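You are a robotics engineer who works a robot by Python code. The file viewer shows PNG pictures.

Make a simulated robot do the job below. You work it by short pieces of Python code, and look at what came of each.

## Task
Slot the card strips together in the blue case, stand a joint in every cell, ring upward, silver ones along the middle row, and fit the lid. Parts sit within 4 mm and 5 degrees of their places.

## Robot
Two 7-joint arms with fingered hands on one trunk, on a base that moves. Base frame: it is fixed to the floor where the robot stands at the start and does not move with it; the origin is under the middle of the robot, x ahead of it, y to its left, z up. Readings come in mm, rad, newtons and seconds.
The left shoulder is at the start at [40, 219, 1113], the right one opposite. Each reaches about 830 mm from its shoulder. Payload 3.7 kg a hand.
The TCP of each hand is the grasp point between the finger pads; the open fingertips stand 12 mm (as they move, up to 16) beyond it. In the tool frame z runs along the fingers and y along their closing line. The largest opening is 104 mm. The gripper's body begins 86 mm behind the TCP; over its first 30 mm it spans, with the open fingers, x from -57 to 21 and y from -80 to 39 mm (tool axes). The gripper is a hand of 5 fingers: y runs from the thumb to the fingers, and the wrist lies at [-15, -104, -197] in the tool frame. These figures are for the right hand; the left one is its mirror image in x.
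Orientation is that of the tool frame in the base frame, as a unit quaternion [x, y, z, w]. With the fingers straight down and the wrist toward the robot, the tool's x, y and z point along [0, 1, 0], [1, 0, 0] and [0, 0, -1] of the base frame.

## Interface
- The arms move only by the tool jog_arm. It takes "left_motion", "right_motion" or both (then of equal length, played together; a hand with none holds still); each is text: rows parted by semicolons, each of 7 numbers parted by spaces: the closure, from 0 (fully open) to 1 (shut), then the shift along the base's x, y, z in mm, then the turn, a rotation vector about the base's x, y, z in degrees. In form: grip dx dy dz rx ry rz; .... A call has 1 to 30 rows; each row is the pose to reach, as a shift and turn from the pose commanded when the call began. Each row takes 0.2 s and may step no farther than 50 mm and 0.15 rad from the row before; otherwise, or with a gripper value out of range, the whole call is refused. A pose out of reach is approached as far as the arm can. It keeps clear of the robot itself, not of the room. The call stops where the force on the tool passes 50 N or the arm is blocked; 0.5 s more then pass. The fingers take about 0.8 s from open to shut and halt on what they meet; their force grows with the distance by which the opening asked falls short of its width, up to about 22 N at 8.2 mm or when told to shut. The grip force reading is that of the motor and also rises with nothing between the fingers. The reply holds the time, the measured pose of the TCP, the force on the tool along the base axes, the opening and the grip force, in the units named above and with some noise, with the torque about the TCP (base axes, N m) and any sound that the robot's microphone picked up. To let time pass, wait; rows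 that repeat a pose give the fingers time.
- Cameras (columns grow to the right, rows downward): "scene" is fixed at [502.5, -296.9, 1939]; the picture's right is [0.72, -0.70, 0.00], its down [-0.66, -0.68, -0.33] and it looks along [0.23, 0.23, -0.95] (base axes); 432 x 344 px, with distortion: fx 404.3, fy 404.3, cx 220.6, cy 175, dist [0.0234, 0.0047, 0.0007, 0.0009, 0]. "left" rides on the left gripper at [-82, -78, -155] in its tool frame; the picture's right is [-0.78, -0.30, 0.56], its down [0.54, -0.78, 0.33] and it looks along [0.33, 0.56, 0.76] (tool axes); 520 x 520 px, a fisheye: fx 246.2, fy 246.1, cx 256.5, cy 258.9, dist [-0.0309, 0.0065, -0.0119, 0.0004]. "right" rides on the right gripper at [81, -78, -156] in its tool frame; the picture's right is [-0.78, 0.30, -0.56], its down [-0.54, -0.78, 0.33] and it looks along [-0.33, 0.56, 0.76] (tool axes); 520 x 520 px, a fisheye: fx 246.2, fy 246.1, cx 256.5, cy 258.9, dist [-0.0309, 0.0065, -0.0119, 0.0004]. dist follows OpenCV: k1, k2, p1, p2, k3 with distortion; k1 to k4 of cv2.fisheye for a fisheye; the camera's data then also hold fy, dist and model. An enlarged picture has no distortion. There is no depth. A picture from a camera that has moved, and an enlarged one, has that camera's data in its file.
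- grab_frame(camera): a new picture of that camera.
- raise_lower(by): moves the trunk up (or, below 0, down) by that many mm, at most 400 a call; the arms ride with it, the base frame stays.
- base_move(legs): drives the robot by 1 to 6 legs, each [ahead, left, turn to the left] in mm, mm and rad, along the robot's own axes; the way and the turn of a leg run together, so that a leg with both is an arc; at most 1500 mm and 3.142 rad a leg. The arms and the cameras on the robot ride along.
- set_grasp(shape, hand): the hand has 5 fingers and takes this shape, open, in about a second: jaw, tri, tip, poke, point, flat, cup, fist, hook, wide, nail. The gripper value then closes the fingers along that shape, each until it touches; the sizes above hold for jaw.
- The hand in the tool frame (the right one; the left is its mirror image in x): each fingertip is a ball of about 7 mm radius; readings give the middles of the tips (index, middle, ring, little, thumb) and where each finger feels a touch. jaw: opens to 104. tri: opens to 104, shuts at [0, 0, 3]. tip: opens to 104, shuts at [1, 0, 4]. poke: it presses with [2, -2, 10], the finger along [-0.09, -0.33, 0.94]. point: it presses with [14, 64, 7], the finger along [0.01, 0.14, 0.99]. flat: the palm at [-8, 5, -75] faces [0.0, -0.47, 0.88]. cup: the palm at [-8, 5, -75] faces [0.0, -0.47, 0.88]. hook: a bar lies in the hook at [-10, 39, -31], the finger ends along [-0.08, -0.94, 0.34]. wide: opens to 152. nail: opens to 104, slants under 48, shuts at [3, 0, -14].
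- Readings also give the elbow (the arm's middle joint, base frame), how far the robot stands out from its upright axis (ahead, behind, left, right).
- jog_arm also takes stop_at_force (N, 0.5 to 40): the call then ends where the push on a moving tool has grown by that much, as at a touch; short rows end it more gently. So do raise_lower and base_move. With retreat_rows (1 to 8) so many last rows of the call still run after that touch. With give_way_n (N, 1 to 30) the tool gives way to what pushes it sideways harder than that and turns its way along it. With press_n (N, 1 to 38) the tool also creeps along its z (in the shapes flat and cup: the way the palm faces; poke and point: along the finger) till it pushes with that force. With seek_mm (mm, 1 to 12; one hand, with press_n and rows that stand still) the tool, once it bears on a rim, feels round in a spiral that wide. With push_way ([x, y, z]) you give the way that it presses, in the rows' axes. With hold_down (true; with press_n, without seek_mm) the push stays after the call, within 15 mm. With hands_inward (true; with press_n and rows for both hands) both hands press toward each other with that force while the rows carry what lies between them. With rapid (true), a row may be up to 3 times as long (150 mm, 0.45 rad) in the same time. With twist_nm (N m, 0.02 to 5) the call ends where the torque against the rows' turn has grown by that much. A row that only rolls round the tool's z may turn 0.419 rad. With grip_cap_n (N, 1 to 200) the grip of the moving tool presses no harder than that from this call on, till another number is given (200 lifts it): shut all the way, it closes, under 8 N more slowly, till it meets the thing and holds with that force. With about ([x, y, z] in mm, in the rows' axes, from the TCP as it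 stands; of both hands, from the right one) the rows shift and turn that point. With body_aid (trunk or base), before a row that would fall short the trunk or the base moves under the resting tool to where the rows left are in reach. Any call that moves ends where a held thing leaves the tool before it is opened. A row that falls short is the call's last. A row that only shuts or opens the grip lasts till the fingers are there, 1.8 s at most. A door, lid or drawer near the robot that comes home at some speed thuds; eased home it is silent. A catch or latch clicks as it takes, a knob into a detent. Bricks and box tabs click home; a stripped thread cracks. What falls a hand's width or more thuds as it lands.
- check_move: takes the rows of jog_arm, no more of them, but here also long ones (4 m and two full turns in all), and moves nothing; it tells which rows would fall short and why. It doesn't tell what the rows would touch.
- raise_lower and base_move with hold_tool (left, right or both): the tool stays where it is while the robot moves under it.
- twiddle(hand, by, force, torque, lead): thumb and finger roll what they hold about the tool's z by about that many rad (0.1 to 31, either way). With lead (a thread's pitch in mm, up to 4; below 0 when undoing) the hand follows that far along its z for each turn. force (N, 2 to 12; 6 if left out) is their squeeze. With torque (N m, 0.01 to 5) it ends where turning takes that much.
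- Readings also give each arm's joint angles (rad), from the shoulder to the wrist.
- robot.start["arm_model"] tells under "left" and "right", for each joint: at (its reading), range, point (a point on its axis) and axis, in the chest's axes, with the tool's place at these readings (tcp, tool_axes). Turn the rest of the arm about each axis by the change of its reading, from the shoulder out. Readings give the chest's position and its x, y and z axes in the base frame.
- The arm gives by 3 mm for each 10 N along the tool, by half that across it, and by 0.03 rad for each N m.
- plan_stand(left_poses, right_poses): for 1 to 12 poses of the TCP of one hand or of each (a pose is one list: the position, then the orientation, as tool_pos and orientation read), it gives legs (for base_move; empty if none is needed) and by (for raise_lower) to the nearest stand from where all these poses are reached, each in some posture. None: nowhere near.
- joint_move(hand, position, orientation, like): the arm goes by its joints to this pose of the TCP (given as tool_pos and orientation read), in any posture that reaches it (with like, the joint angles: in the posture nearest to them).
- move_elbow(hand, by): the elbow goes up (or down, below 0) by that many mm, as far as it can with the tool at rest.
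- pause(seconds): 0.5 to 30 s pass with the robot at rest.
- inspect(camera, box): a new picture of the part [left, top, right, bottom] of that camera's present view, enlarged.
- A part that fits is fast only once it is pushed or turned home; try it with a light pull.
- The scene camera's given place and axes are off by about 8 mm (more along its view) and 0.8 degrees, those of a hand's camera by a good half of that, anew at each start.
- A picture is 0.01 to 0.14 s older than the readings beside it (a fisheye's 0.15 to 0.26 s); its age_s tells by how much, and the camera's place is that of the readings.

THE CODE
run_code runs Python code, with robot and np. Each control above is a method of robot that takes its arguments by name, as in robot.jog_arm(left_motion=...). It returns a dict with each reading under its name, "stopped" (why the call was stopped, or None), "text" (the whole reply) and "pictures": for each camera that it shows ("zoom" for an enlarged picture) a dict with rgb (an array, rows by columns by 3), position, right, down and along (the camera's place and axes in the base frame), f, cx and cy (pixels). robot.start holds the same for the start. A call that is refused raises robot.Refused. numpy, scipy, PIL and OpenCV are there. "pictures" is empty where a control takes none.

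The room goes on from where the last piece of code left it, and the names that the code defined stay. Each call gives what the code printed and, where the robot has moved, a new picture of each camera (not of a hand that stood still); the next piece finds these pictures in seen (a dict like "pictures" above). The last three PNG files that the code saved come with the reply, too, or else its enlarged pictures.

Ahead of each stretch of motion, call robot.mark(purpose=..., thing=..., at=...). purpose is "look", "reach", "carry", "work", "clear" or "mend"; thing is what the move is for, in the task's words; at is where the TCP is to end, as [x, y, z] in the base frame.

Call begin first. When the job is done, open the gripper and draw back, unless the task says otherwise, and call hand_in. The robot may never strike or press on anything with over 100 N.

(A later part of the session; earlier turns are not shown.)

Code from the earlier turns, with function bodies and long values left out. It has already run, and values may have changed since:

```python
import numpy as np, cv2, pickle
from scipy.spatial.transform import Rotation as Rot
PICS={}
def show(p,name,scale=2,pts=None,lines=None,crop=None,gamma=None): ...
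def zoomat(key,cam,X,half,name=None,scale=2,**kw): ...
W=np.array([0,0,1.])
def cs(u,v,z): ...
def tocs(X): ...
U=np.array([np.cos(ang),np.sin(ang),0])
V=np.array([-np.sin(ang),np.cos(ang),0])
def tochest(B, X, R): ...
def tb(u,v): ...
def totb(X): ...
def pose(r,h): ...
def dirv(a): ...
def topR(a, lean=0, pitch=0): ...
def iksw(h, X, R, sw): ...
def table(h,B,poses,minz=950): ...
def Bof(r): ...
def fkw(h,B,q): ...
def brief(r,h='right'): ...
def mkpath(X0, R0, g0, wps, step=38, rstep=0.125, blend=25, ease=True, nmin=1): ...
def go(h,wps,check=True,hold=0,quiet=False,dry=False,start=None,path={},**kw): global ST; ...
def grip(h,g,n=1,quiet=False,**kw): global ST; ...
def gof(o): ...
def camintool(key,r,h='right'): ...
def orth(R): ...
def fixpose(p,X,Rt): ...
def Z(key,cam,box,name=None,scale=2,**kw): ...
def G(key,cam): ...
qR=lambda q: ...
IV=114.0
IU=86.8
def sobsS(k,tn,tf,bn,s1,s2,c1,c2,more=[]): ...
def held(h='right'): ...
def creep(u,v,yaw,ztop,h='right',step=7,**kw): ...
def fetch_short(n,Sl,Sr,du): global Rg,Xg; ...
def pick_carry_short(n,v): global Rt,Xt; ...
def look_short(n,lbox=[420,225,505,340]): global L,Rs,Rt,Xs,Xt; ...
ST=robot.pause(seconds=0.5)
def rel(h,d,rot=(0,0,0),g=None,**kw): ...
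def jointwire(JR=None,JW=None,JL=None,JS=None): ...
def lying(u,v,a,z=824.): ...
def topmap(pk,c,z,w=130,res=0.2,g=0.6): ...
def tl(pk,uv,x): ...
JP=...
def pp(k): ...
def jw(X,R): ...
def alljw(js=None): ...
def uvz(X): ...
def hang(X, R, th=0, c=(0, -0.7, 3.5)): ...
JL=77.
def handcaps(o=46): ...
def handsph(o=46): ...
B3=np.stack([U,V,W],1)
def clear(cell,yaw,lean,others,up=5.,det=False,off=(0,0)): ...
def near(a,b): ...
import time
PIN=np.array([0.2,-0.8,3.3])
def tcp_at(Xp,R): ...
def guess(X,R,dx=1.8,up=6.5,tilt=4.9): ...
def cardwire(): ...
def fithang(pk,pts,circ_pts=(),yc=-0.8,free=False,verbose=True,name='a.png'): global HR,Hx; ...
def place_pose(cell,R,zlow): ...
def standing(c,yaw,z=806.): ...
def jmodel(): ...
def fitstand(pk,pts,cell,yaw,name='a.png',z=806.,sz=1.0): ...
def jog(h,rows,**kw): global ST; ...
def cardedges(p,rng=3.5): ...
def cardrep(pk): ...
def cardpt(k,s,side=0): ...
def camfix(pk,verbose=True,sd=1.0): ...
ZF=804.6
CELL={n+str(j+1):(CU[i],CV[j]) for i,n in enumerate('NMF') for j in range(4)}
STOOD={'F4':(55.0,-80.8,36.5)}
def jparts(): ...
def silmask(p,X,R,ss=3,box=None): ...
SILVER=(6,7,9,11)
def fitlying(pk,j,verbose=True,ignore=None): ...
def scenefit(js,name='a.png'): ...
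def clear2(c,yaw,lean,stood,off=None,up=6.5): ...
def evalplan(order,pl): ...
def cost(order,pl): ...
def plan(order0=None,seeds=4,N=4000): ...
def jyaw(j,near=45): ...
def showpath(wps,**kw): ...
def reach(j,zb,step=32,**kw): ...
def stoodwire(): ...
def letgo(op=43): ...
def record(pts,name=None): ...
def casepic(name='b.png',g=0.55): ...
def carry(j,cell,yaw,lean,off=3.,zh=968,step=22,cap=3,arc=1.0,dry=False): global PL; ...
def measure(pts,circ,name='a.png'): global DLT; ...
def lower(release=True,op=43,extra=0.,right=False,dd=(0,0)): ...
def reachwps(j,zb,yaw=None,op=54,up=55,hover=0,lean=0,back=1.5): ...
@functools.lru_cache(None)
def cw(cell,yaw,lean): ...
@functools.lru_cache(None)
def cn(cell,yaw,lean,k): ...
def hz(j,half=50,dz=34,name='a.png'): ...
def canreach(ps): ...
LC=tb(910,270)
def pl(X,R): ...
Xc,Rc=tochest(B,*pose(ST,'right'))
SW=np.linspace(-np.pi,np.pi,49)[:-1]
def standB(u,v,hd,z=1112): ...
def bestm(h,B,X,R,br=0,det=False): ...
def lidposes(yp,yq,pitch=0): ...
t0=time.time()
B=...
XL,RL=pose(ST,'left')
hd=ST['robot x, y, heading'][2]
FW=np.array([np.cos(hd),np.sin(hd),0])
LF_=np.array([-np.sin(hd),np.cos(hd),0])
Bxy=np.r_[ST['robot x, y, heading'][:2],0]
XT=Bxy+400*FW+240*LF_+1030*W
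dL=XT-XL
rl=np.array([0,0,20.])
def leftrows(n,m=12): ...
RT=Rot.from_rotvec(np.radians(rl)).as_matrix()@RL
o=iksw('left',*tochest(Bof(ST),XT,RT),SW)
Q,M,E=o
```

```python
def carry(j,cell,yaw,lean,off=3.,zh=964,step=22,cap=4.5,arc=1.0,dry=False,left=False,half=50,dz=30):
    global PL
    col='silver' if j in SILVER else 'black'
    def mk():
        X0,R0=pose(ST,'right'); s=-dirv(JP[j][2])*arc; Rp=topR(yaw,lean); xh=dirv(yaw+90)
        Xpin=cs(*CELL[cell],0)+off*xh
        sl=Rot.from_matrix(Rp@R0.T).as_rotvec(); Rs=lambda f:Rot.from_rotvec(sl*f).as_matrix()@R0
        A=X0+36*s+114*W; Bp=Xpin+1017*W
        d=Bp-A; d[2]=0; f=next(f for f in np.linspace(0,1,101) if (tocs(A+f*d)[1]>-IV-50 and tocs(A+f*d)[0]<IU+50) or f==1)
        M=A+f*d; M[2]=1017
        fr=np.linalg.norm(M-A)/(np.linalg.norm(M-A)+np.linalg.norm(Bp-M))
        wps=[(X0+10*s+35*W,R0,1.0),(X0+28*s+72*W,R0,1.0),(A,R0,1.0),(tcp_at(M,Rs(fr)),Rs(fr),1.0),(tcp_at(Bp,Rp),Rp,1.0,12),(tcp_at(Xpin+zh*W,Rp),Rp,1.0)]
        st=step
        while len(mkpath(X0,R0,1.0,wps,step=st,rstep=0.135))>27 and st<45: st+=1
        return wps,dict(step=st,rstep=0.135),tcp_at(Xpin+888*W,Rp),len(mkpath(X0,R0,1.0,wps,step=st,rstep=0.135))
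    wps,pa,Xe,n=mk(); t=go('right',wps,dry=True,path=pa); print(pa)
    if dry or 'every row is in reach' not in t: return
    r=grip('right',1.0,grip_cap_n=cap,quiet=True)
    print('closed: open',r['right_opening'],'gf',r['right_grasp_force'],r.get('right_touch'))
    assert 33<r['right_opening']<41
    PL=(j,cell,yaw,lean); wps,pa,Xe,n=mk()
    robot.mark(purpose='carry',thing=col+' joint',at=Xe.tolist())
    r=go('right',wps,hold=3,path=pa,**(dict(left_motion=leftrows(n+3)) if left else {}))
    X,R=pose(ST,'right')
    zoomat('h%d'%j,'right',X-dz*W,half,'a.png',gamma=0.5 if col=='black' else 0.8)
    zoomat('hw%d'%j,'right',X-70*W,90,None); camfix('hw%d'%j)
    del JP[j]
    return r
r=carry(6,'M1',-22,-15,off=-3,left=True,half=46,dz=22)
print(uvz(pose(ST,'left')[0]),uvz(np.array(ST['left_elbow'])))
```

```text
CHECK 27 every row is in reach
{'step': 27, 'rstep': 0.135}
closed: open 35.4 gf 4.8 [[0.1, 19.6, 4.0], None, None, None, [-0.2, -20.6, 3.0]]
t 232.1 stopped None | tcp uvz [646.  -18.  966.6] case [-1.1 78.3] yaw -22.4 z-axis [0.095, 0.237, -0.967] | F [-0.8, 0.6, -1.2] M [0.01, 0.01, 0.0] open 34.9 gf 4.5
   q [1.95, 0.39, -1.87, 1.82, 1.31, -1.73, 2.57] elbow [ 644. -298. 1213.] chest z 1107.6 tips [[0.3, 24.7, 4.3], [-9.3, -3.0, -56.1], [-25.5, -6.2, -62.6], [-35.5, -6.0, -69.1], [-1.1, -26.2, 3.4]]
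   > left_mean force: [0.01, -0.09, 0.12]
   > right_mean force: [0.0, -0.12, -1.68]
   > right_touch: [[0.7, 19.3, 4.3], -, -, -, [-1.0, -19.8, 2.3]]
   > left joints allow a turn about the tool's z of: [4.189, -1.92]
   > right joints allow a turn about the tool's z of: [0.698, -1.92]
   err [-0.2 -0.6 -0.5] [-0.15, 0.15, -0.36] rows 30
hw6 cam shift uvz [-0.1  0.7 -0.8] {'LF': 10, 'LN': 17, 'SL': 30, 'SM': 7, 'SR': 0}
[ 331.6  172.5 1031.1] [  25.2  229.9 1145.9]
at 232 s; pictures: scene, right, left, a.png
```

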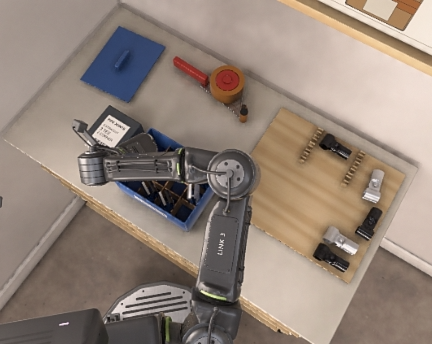

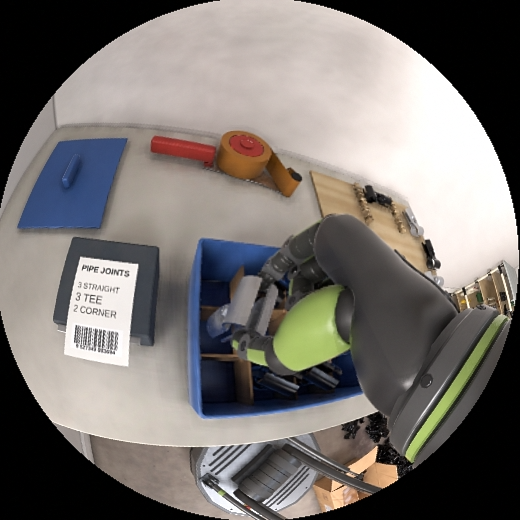

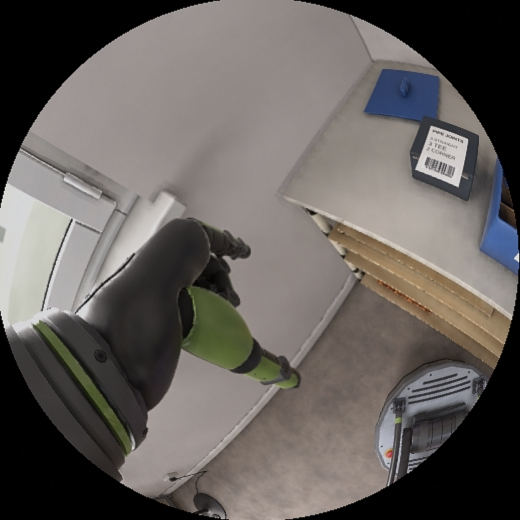

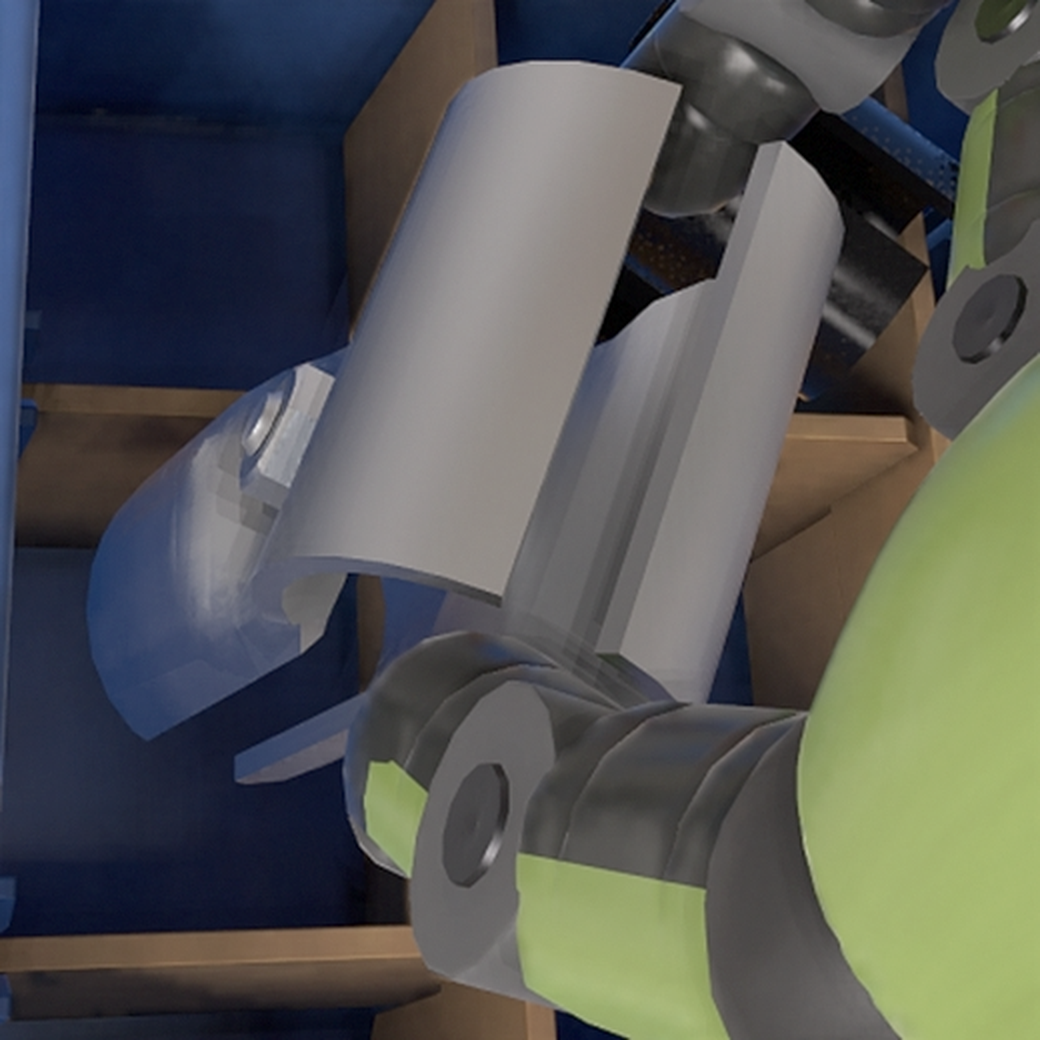

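```python
measure(dict(A=(683,85),B=(501,597),C=(784,141),D=(620,653),E=(146,741),F=(235,783),N=(262,424)),[(87,610),(97,550),(100,680)],name=None)
Z('lidR','right',[12,128,136,238],'b.png',gamma=0.6)
zoomat('lidS','scene',LC+812*W,46,'c.png',gamma=0.6)
```

```text
ring centre tool [ 1.3 -0.3  5. ] pinch in joint frame [-0.5  1.5  1.4] model [ 4.3  4.6 77.  15.1] rms 1.01
foot-pinch (xh,y,z) [  8.4  -0.  -78. ] tilt top->xh -5.1, ->y 0.4 foot case [  1.5  87.4 885.4] ring case [ -0.5  80.8 962.1]
move uvz [ -1.4  -5.3 -78.6] final pinch [ -3.  75. 884.] clear wall/neighbour [19.7 14.7]
at 232 s; pictures: b.png, c.png
```

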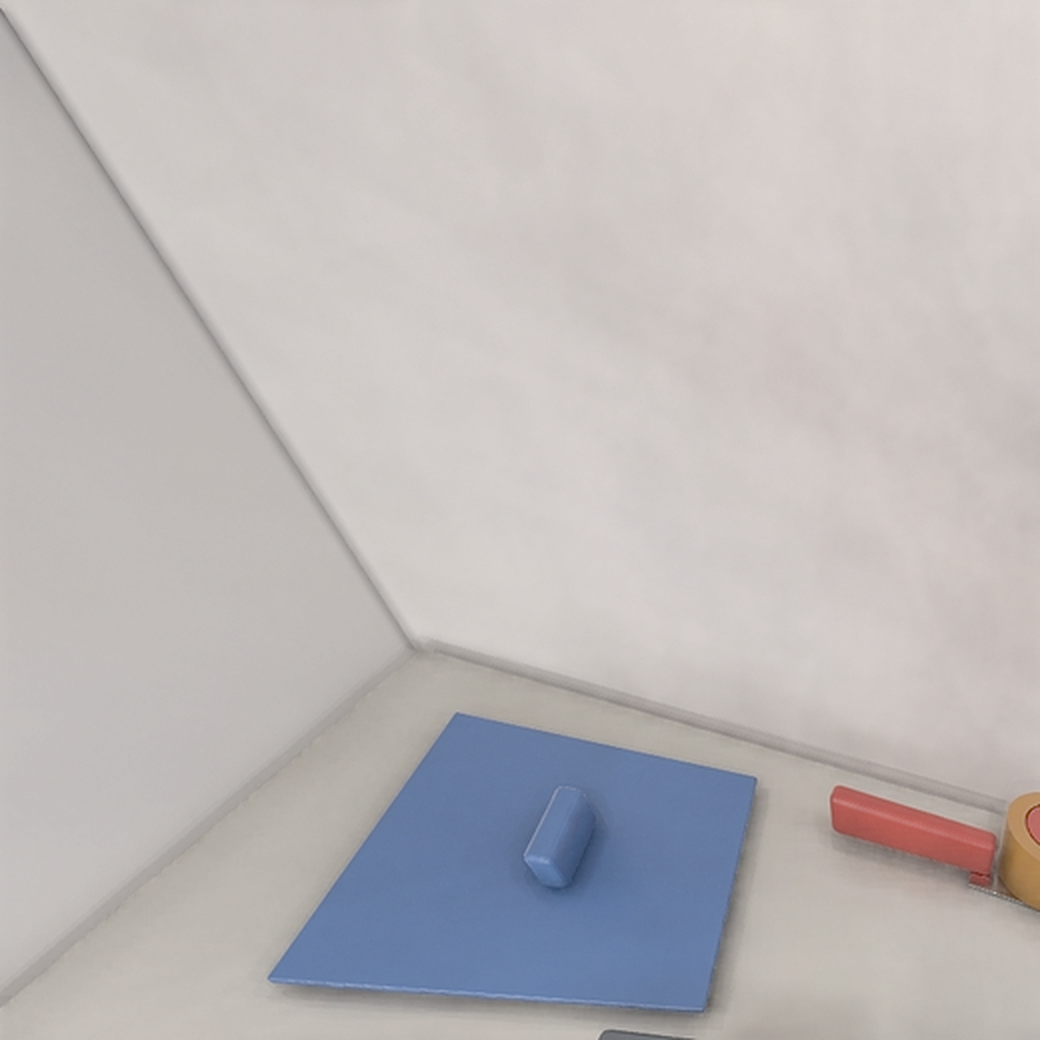

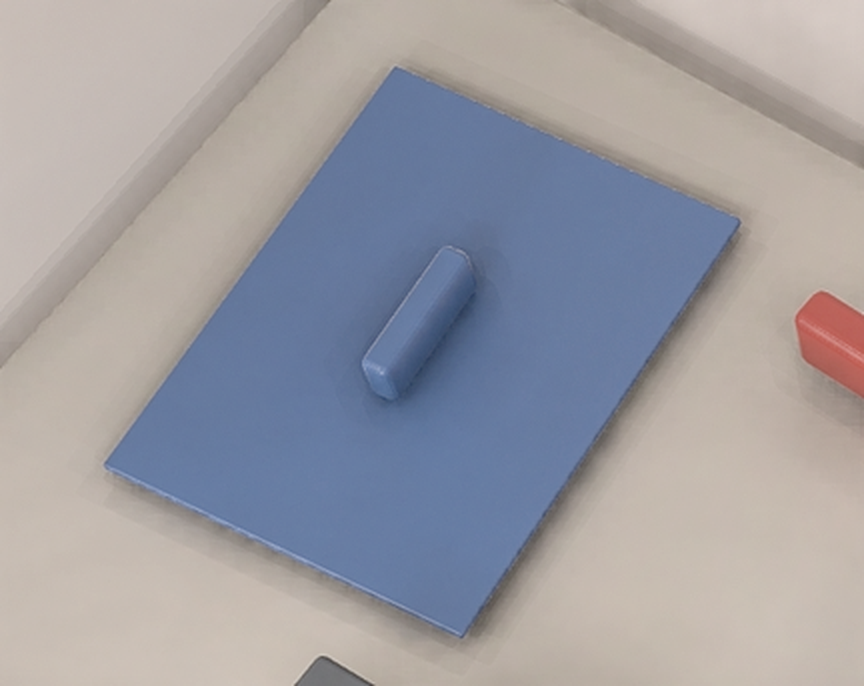

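```python
def lower(release=True,op=43,extra=0.2,right=True,dd=(0,0),pic=False):
    j,cell,yaw,lean=PL; col='silver' if j in SILVER else 'black'
    X0,R0=pose(ST,'right'); D=DLT-extra*W+dd[0]*U+dd[1]*V; h=D-D[2]*W; dz=-D[2]
    rows=[]
    for f,fh in ((0.05,0.25),(0.16,0.65),(0.33,0.95),(0.53,1),(0.72,1),(0.87,1),(0.965,1),(1,1)): rows.append([1,*(h*fh-f*dz*W),0,0,0])
    E=D; Xj,Rj=held(); ax=Rj[:,1]; tilt=np.arccos(ax[2])
    if right and tilt>np.radians(1.5):
        t=ax-ax[2]*W; t/=np.linalg.norm(t)
        edge=Xj-JL*ax+15.8*(t*np.cos(tilt)-W*np.sin(tilt)); Xp=X0+R0@PIN; k=np.cross(t,W)
        for f in np.array((0.3,0.72,1.0))*float(right):
            E=D+(Rot.from_rotvec(k*tilt*f).apply(Xp-edge)-(Xp-edge)); rows.append([1,*E,0,0,0])
        print('righting',(B3.T@(E-D)).round(1))
    robot.mark(purpose='carry',thing=col+' joint',at=(X0+E).tolist())
    r=jog('right',rows); print('down: F',r['right_wrist_force'],'open',r['right_opening'],'stopped',r['stopped'],'tcp',np.r_[tocs(pose(r,'right')[0])[:2],pose(r,'right')[0][2]].round(1),r.get('right_touch'))
    if pic or not release:
        X,R=pose(ST,'right')
        zoomat('d%d'%j,'right',X-22*W,60,None); camfix('d%d'%j)
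        show(PICS['d%d'%j],'b.png',gamma=0.5 if col=='black' else 0.9,lines=jw(*standing(CELL[cell],yaw,ZF)))
    if release: letgo(op)
lower()
```

```text
righting [ 2.   6.8 -1. ]
down: F [-0.8, 0.3, 0.2] open 35.2 stopped None tcp [ -1.2  80.6 888.1] [[-0.4, 19.9, 3.6], None, None, None, [0.1, -20.0, 3.6]]
open 41.2 F [0.4, -0.3, 0.4] None None
e6 cam shift uvz [-0.2  0.1 -0.8] {'LF': 14, 'LN': 4, 'SL': 8, 'SM': 0, 'SR': 0}
at 236 s; pictures: scene, right, a.png
```

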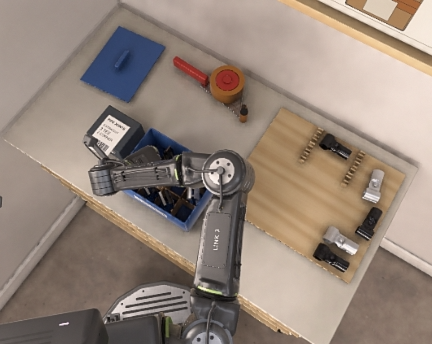

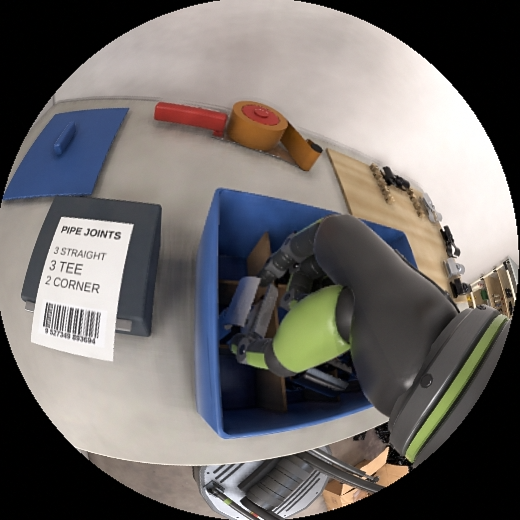

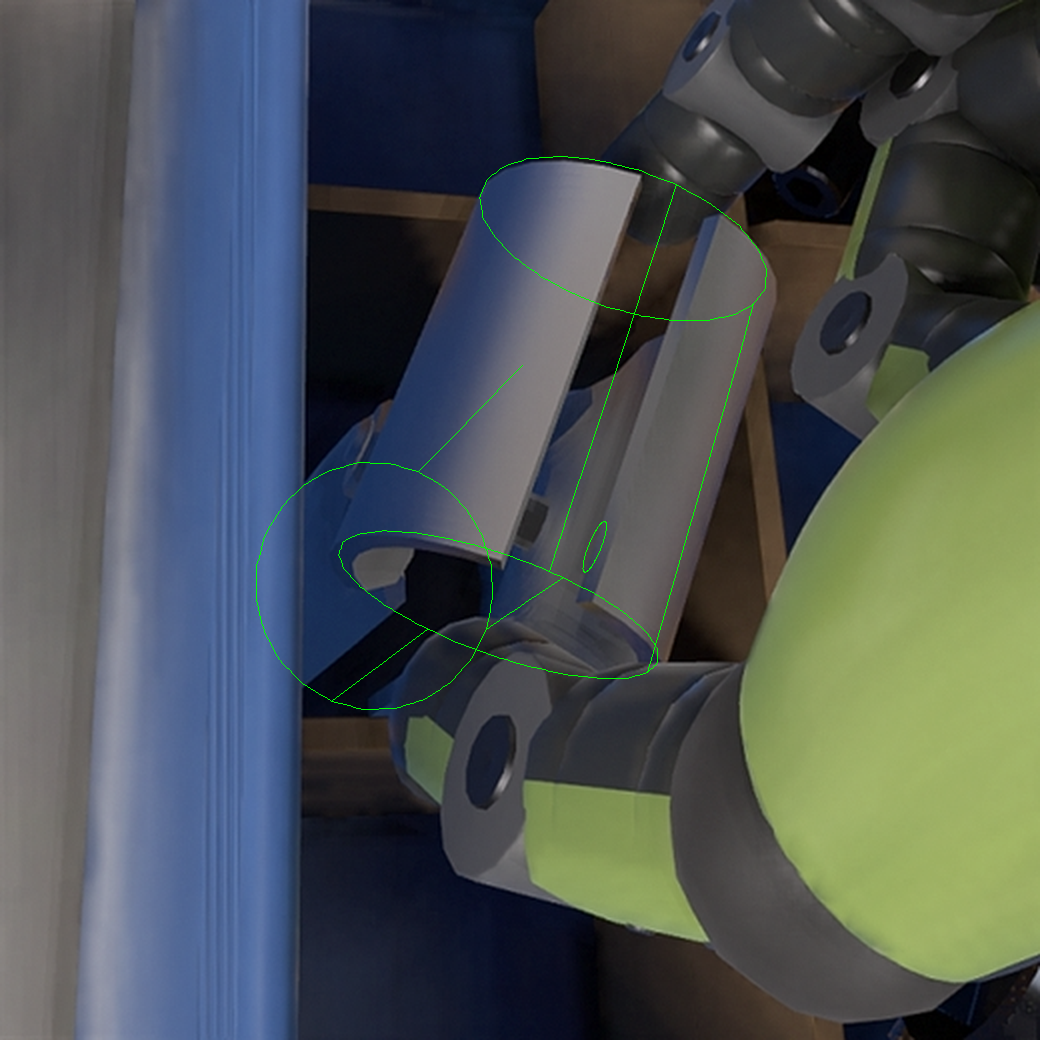

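```python
q=record(dict(A=(640,176),B=(500,563),C=(723,214),D=(592,602)))
assert np.hypot(*(q[:2]-[0,81.9]))<3.0
r=reach(8,827.3,back=-4); casepic()
```

```text
M1 stands at [ -0.9  82.6 -23.  804.7] off target [-0.9 -0.2] rms 0.93
t 241.6 stopped None | tcp uvz [1006.9 -413.5  828.9] case [ 359.8 -317.3] yaw -5.4 z-axis [-0.003, 0.005, -1.0] | F [0.5, -0.3, 1.0] M [0.03, 0.01, 0.04] open 53.4 gf 0.0
   q [1.73, 1.23, -2.11, 1.12, 1.26, -0.79, 0.95] elbow [ 653. -550. 1118.] chest z 1106.7 tips [[-0.1, 33.5, 3.7], [-9.4, -3.2, -47.1], [-24.6, -7.3, -55.1], [-36.2, -8.2, -61.8], [-0.1, -34.0, 2.5]]
   > right joints allow a turn about the tool's z of: [1.222, -1.047]
   err [ 0.2  0.2 -1.7] [0.22, 0.26, -0.07] rows 23
at 242 s; pictures: scene, right, a.png, b.png
```

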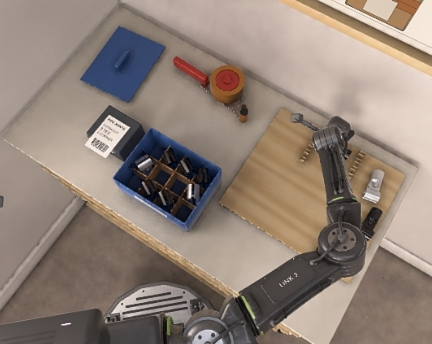

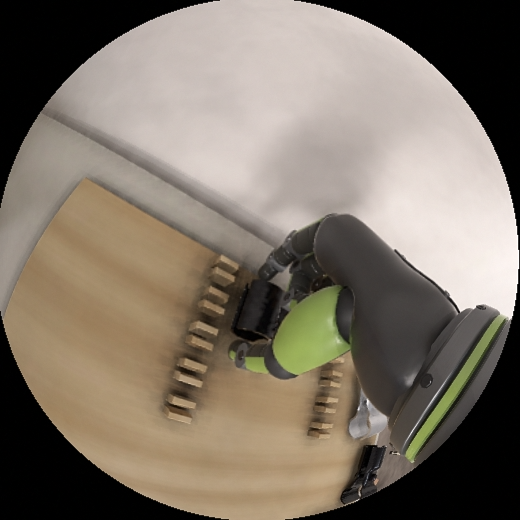

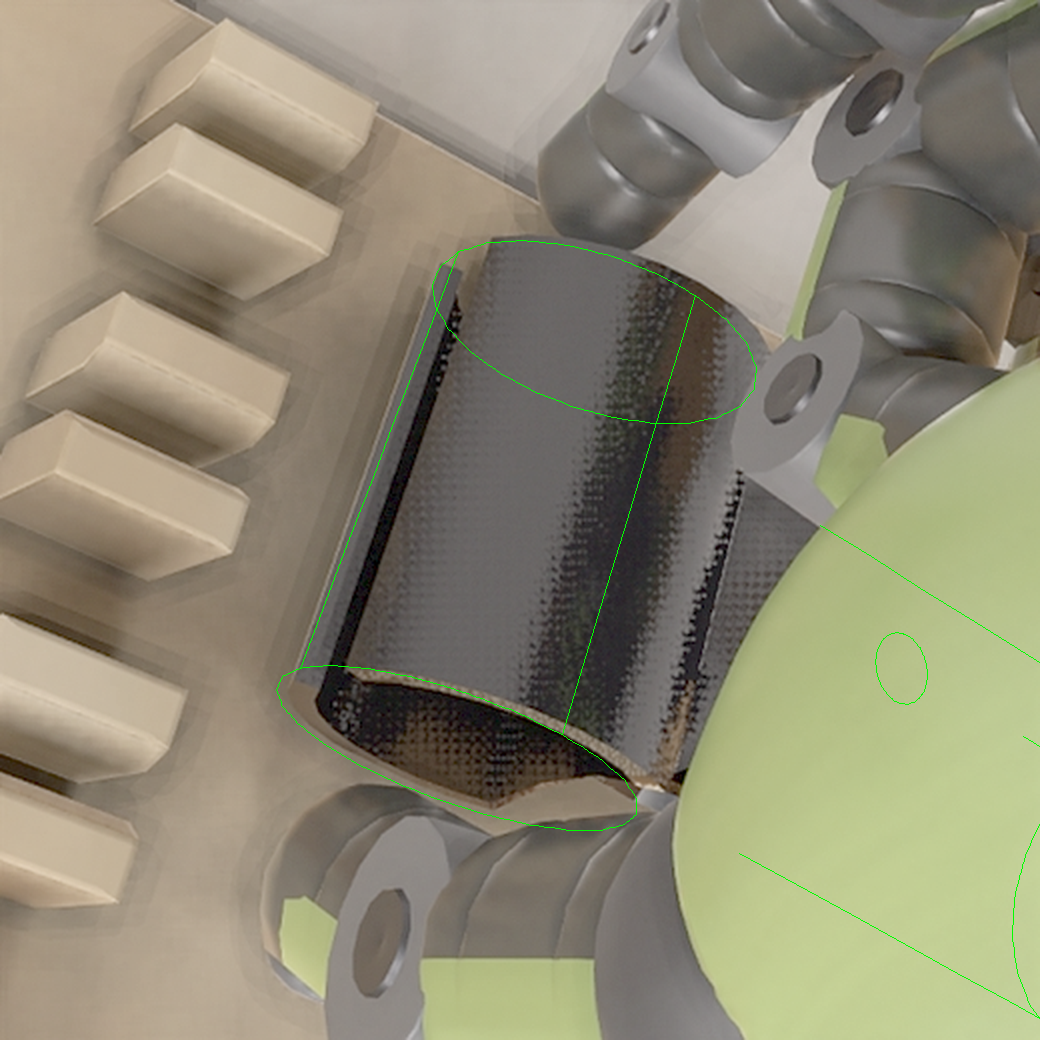

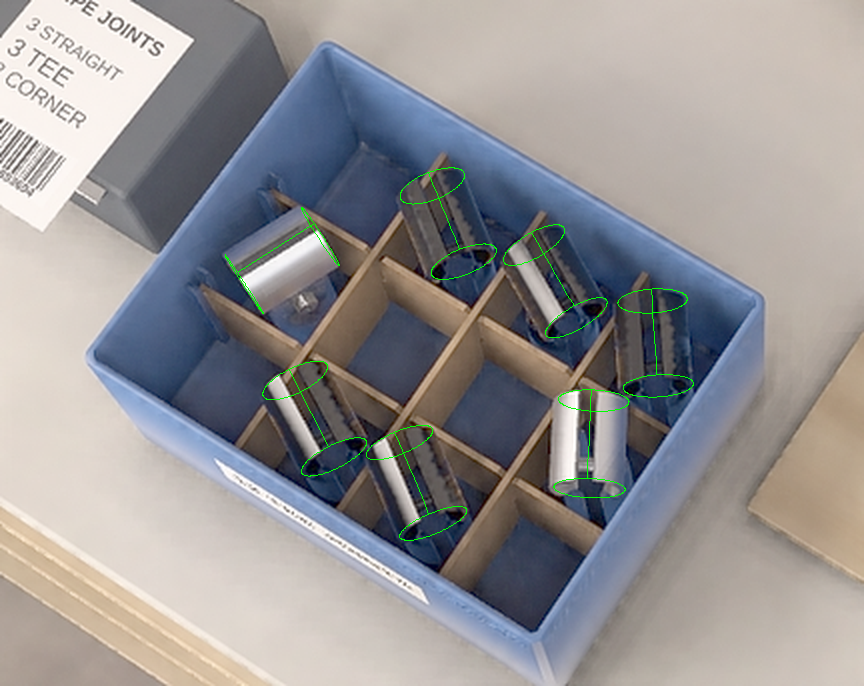

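```python
r=carry(8,'F1',-45,-25,off=-5,zh=968,half=46,dz=22)
```

```text
CHECK 27 every row is in reach
{'step': 28, 'rstep': 0.135}
closed: open 34.7 gf 4.4 [[0.4, 19.3, 3.5], None, None, None, [0.4, -20.9, 2.5]]
t 249.9 stopped None | tcp uvz [698.2 -17.3 972.3] case [51.1 79. ] yaw -44.9 z-axis [0.292, 0.297, -0.909] | F [-0.3, 0.9, -2.7] M [-0.02, 0.03, 0.01] open 35.0 gf 4.2
   q [1.96, 0.34, -1.96, 1.66, 1.33, -1.77, 2.88] elbow [ 640. -289. 1217.] chest z 1106.2 tips [[-0.2, 25.5, 4.2], [-8.5, -3.5, -56.2], [-25.2, -6.7, -63.3], [-36.9, -7.1, -68.0], [-0.1, -25.2, 3.1]]
   > left_mean force: [-0.02, -0.03, -0.05]
   > right_mean force: [-0.08, 0.08, -1.46]
   > right_touch: [[0.0, 20.1, 4.0], -, -, -, [0.8, -20.2, 3.7]]
   > right joints allow a turn about the tool's z of: [0.175, -2.269]
   err [-0.7  1.3  1.4] [-0.26, 0.32, 0.11] rows 30
hw8 cam shift uvz [-2.2  0.9 -0.3] {'LF': 8, 'LN': 41, 'SL': 29, 'SM': 6, 'SR': 0}
at 250 s; pictures: scene, right, a.png
```

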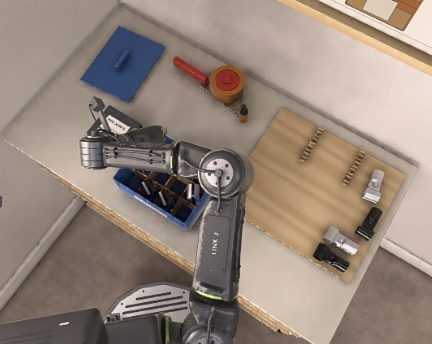

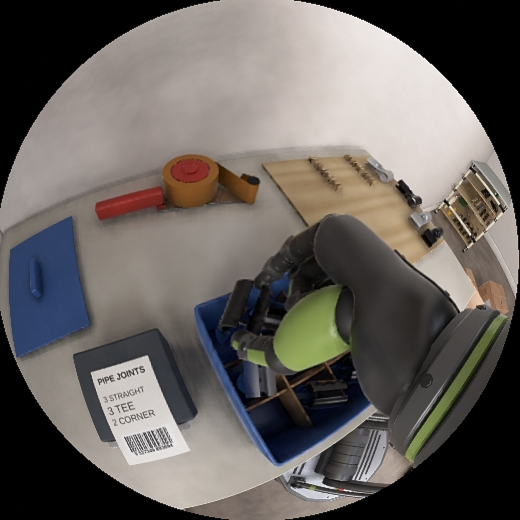

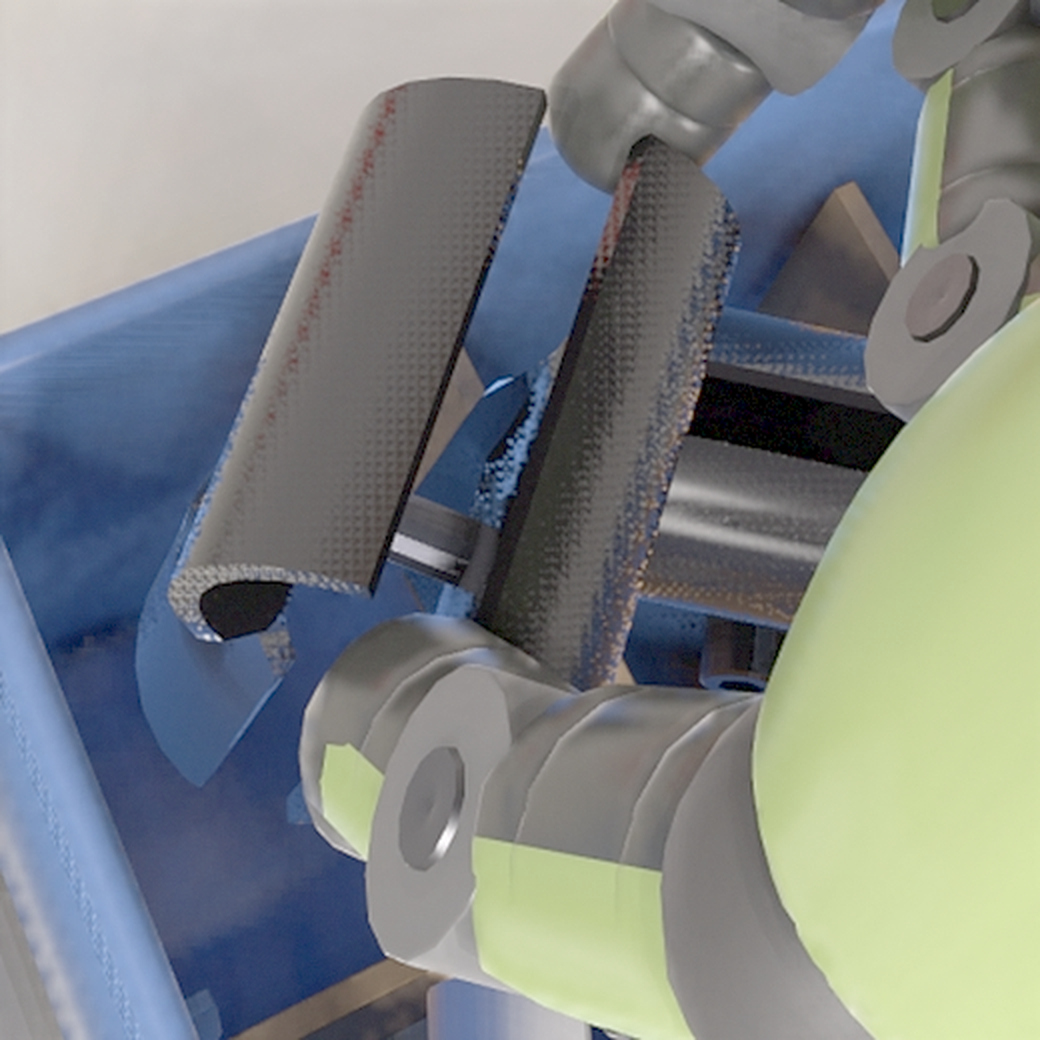

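```python
measure(dict(A=(543,90),B=(368,588),C=(650,135),E=(199,788),F=(287,823)),[(135,665),(146,590),(155,738)],name='a.png')
def clr(dx,dy=0):
    j,cell,yaw,lean=PL; p=PICS['hw%d'%j]; sh=np.array(p['position'])-p['pos0']; Xt,Rt=pose(ST,'right'); Xp=Xt+Rt@PIN+sh+DLT+dx*dirv(yaw+90)+dy*dirv(yaw)
    return np.round(clear2(tocs(Xp)[:2],yaw,lean,list(STOOD.values()),off=0,up=Xp[2]-ZF-JL),1).tolist()
print([(dx,clr(dx)) for dx in (-2,0,2,4,6)])
```

```text
ring centre tool [-0.   0.1 14.2] pinch in joint frame [-1.  10.4  3.4] model [ 4.3  4.6 77.  15.1] rms 1.21
foot-pinch (xh,y,z) [ 11.1   0.3 -86.8] tilt top->xh -5.1, ->y 0.4 foot case [ 59.5  88.5 882.6] ring case [ 55.2  83.1 959.3]
move uvz [ -1.8  -6.6 -76.3] final pinch [ 47.6  75.  892.8] clear wall/neighbour [ 8.4 -2. ]
[(-2, [9.8, -3.6]), (0, [8.4, -2.0]), (2, [6.9, -0.3]), (4, [5.5, 1.4]), (6, [4.1, 3.1])]
at 250 s; pictures: a.png
```

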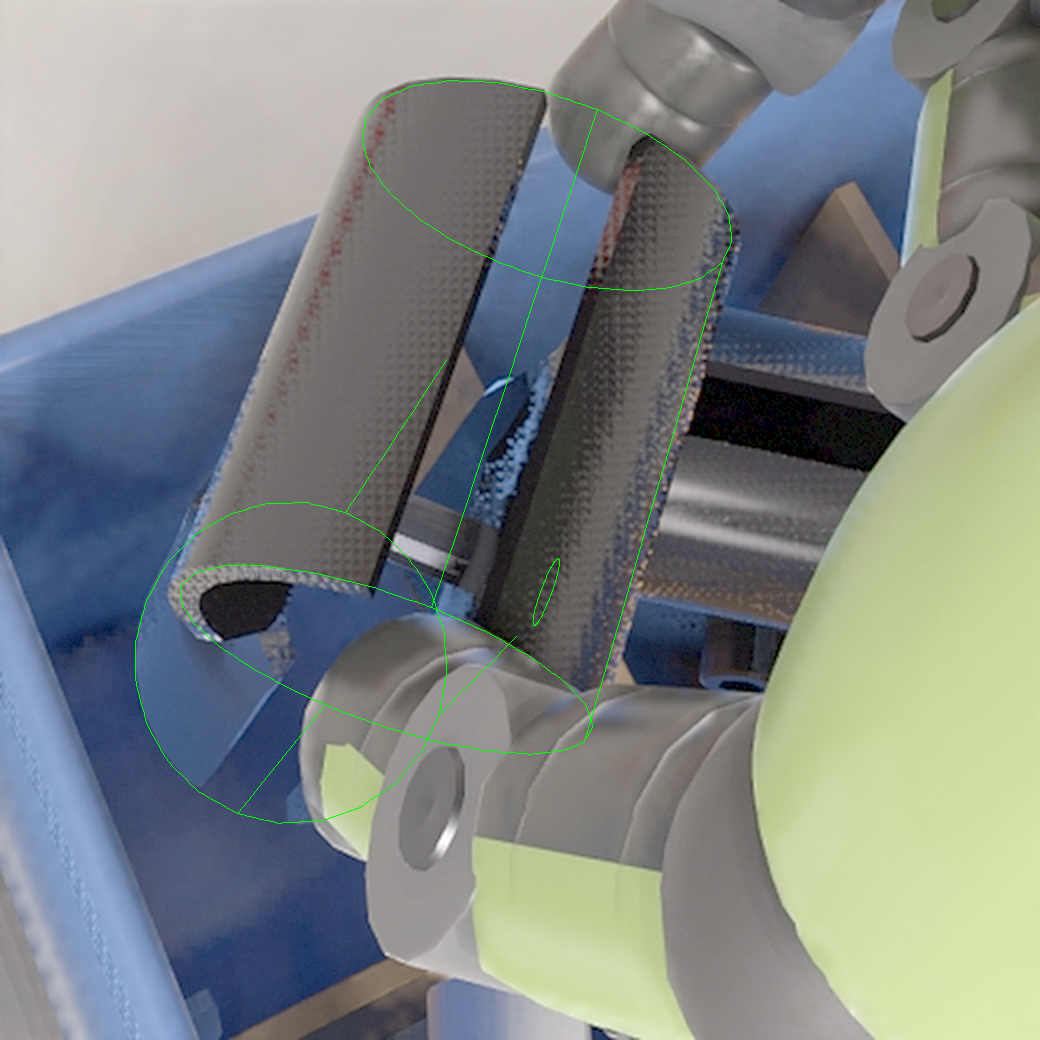

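```python
HS=handsph(35)
for dy in (-2,-1,0,1): print('shut dy',dy,[(dx,clr(dx,dy)) for dx in (0,1,2)])
HS=handsph(43)
for dy in (-2,-1,0,1): print('open dy',dy,[(dx,clr(dx,dy)) for dx in (6,7,7.8,9)])
print(STOOD)
```

```text
shut dy -2 [(0, [9.8, -1.1]), (1, [9.1, -0.2]), (2, [8.4, 0.5])]
shut dy -1 [(0, [10.5, -1.3]), (1, [9.8, -0.4]), (2, [9.1, 0.3])]
shut dy 0 [(0, [11.2, -1.5]), (1, [10.5, -0.6]), (2, [9.8, 0.2])]
shut dy 1 [(0, [10.6, -1.7]), (1, [9.9, -0.8]), (2, [9.2, 0.1])]
open dy -2 [(6, [2.7, 3.3]), (7, [2.1, 4.1]), (7.8, [1.5, 4.8]), (9, [0.7, 5.8])]
open dy -1 [(6, [3.4, 3.2]), (7, [2.7, 4.0]), (7.8, [2.2, 4.8]), (9, [1.4, 5.8])]
open dy 0 [(6, [4.1, 3.1]), (7, [3.4, 4.0]), (7.8, [2.9, 4.7]), (9, [2.1, 5.7])]
open dy 1 [(6, [3.6, 3.1]), (7, [2.9, 4.0]), (7.8, [2.3, 4.7]), (9, [1.4, 5.7])]
{'F4': (55.0, -80.8, 36.5), 'F3': (np.float64(55.8201486500323), np.float64(-26.827601944093068), np.float64(61.877356733241356)), 'F2': (np.float64(53.28777848450056), np.float64(29.572811993142135), np.float64(55.17502308519798)), 'N2': (np.float64(-53.89468502793597), np.float64(27.166676274746713), np.float64(60.60406786776543)), 'N3': (np.float64(-54.277321333657234), np.float64(-27.473945527920197), np.float64(56.15049530623965)), 'M4': (np.float64(0.8933126629029067), np.float64(-82.49698359020721), np.float64(30.744933430039463)), 'M1': (np.float64(-0.8702541844341543), np.float64(82.6066222612336), np.float64(-23.010567167083092))}
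at 250 s; pictures: none, as the robot has not moved
```

```python
def relean(lean,off,above=20,half=46,dz=22):
    global PL
    j,cell,yaw,l0=PL; col='silver' if j in SILVER else 'black'
    p=PICS['hw%d'%j]; sh=np.array(p['position'])-p['pos0']; Xt,Rt=pose(ST,'right'); Xp=Xt+Rt@PIN
    Xq=cs(*CELL[cell],(Xp+DLT)[2]+above)+off*dirv(yaw+90)-(sh-sh[2]*W)
    dR=Rot.from_matrix(topR(yaw,lean)@topR(yaw,l0).T).as_rotvec(); D=Xq-Xp; h=D-D[2]*W; rows=[]
    for f,fh in ((0.08,0.25),(0.26,0.6),(0.5,0.9),(0.74,1),(0.92,1),(1,1),(1,1),(1,1)):
        R=Rot.from_rotvec(dR*fh).as_matrix()@Rt; rows.append([1,*(Xp+h*fh+f*D[2]*W-R@PIN-Xt),*np.degrees(dR*fh)])
    robot.mark(purpose='carry',thing=col+' joint',at=(Xq-above*W-Rt@PIN).tolist())
    r=jog('right',rows); brief(r); PL=(j,cell,yaw,lean)
    X,R=pose(ST,'right')
    zoomat('h%d'%j,'right',X-dz*W,half,'a.png',gamma=0.45 if col=='black' else 0.8)
    zoomat('hw%d'%j,'right',X-50*W,90,None); camfix('hw%d'%j)
relean(-21,-6.9)
```

```text
t 251.6 stopped None | tcp uvz [699.1 -21.4 915.3] case [51.9 74.9] yaw -44.9 z-axis [0.254, 0.253, -0.934] | F [-0.7, 0.7, -1.2] M [-0.01, 0.02, 0.01] open 35.0 gf 4.4
   q [1.87, 0.32, -2.01, 1.63, 1.3, -1.72, 2.89] elbow [ 644. -281. 1185.] chest z 1106.2 tips [[-0.2, 25.5, 4.2], [-8.5, -3.5, -56.2], [-25.2, -6.7, -63.3], [-36.9, -7.1, -68.0], [-0.1, -25.2, 3.1]]
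   > left_mean force: [0.2, 0.19, -0.08]
   > right_mean force: [-0.1, -0.13, -1.04]
   > right_touch: [[-0.6, 20.0, 3.6], -, -, -, [0.0, -19.8, 3.3]]
   > right joints allow a turn about the tool's z of: [0.349, -2.269]
hw8 cam shift uvz [-0.4 -0.2  0.3] {'LF': 6, 'LN': 29, 'SL': 27, 'SM': 0, 'SR': 0}
at 252 s; pictures: scene, right, a.png
```

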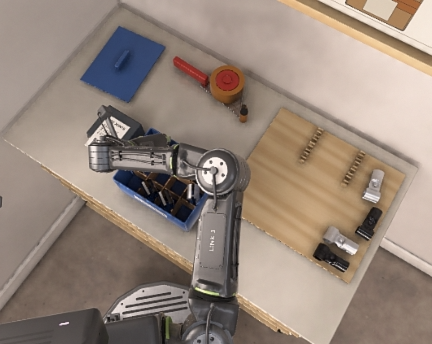

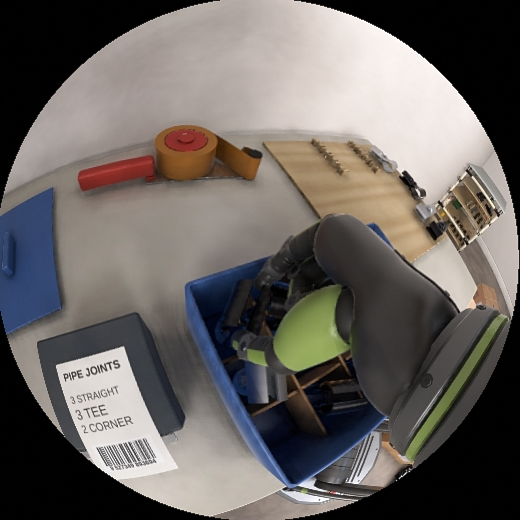

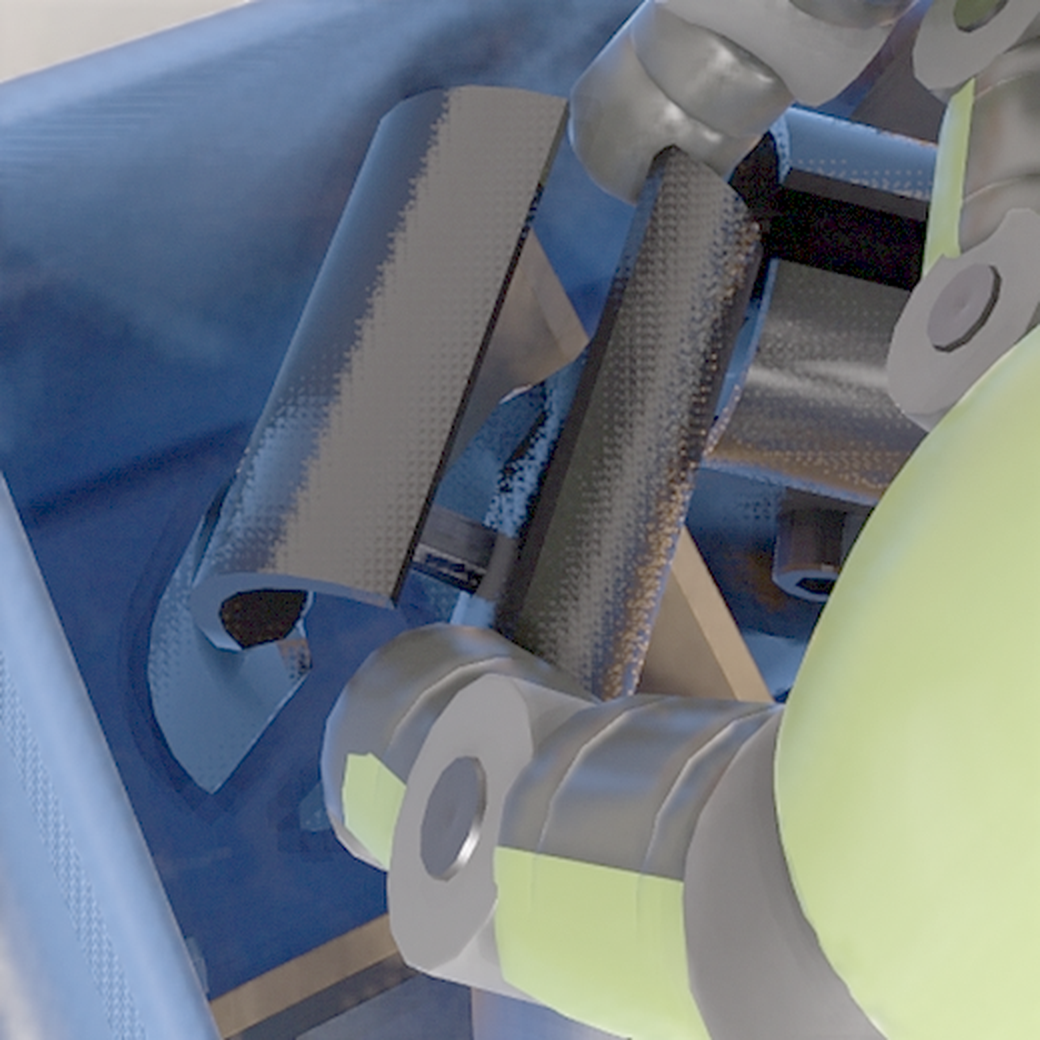

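```python
measure(dict(A=(564,99),B=(389,597),C=(671,146),E=(212,794),F=(301,831)),[(148,672),(160,595),(168,745)],name=None)
print([(dx,clr(dx)) for dx in (-1,0,1,2)])
```

```text
ring centre tool [ 0.1  0.2 14.6] pinch in joint frame [-1.1 10.7  3.5] model [ 4.3  4.6 77.  15.1] rms 1.28
foot-pinch (xh,y,z) [  6.5   0.2 -87.5] tilt top->xh -1.9, ->y 0.6 foot case [ 57.1  80.7 824.7] ring case [ 55.8  78.5 901.7]
move uvz [ -1.3   2.2 -19.9] final pinch [ 50.6  78.4 892.7] clear wall/neighbour [4.  2.7]
[(-1, [4.7, 1.8]), (0, [4.0, 2.7]), (1, [3.3, 3.5]), (2, [2.6, 4.4])]
at 252 s; pictures: none, as the robot has not moved
```

```python
def lower(release=True,op=43,extra=0.2,right=1.0,dd=(0,0),pic=False):
    j,cell,yaw,lean=PL; col='silver' if j in SILVER else 'black'
    X0,R0=pose(ST,'right'); D=DLT-extra*W+dd[0]*U+dd[1]*V; h=D-D[2]*W; dz=-D[2]
    prof=((0.05,0.25),(0.16,0.65),(0.33,0.95),(0.53,1),(0.72,1),(0.87,1),(0.965,1),(1,1)) if dz>35 else ((0.2,0.6),(0.55,1),(0.86,1),(1,1))
    rows=[[1,*(h*fh-f*dz*W),0,0,0] for f,fh in prof]
    E=D; Xj,Rj=held(); ax=Rj[:,1]; tilt=np.arccos(ax[2])
    if right and tilt>np.radians(1.5):
        t=ax-ax[2]*W; t/=np.linalg.norm(t)
        edge=Xj-JL*ax+15.8*(t*np.cos(tilt)-W*np.sin(tilt)); Xp=X0+R0@PIN; k=np.cross(t,W)
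        for f in np.array((0.3,0.72,1.0) if tilt>np.radians(3) else (0.4,1.0))*float(right):
            E=D+(Rot.from_rotvec(k*tilt*f).apply(Xp-edge)-(Xp-edge)); rows.append([1,*E,0,0,0])
        print('righting',(B3.T@(E-D)).round(1))
    robot.mark(purpose='carry',thing=col+' joint',at=(X0+E).tolist())
    r=jog('right',rows); print('down: F',r['right_wrist_force'],'open',r['right_opening'],'stopped',r['stopped'],'tcp',np.r_[tocs(pose(r,'right')[0])[:2],pose(r,'right')[0][2]].round(1),r.get('right_touch'))
    if pic or not release:
        X,R=pose(ST,'right')
        zoomat('d%d'%j,'right',X-22*W,60,None); camfix('d%d'%j)
        show(PICS['d%d'%j],'b.png',gamma=0.5 if col=='black' else 0.9,lines=jw(*standing(CELL[cell],yaw,ZF)))
    if release: letgo(op)
lower(right=0.6,op=42.5)
```

```text
righting [ 1.   1.6 -0.2]
down: F [0.3, 0.3, -1.2] open 35.0 stopped None tcp [ 52.9  77.5 894.8] [[0.4, 20.1, 4.0], None, None, None, [-0.4, -19.4, 2.7]]
open 43.1 F [0.0, -0.4, -0.2] None None
e8 cam shift uvz [-0.9  0.5 -0.3] {'LF': 1, 'LN': 0, 'SL': 9, 'SM': 0, 'SR': 0}
at 254 s; pictures: scene, right, a.png
```

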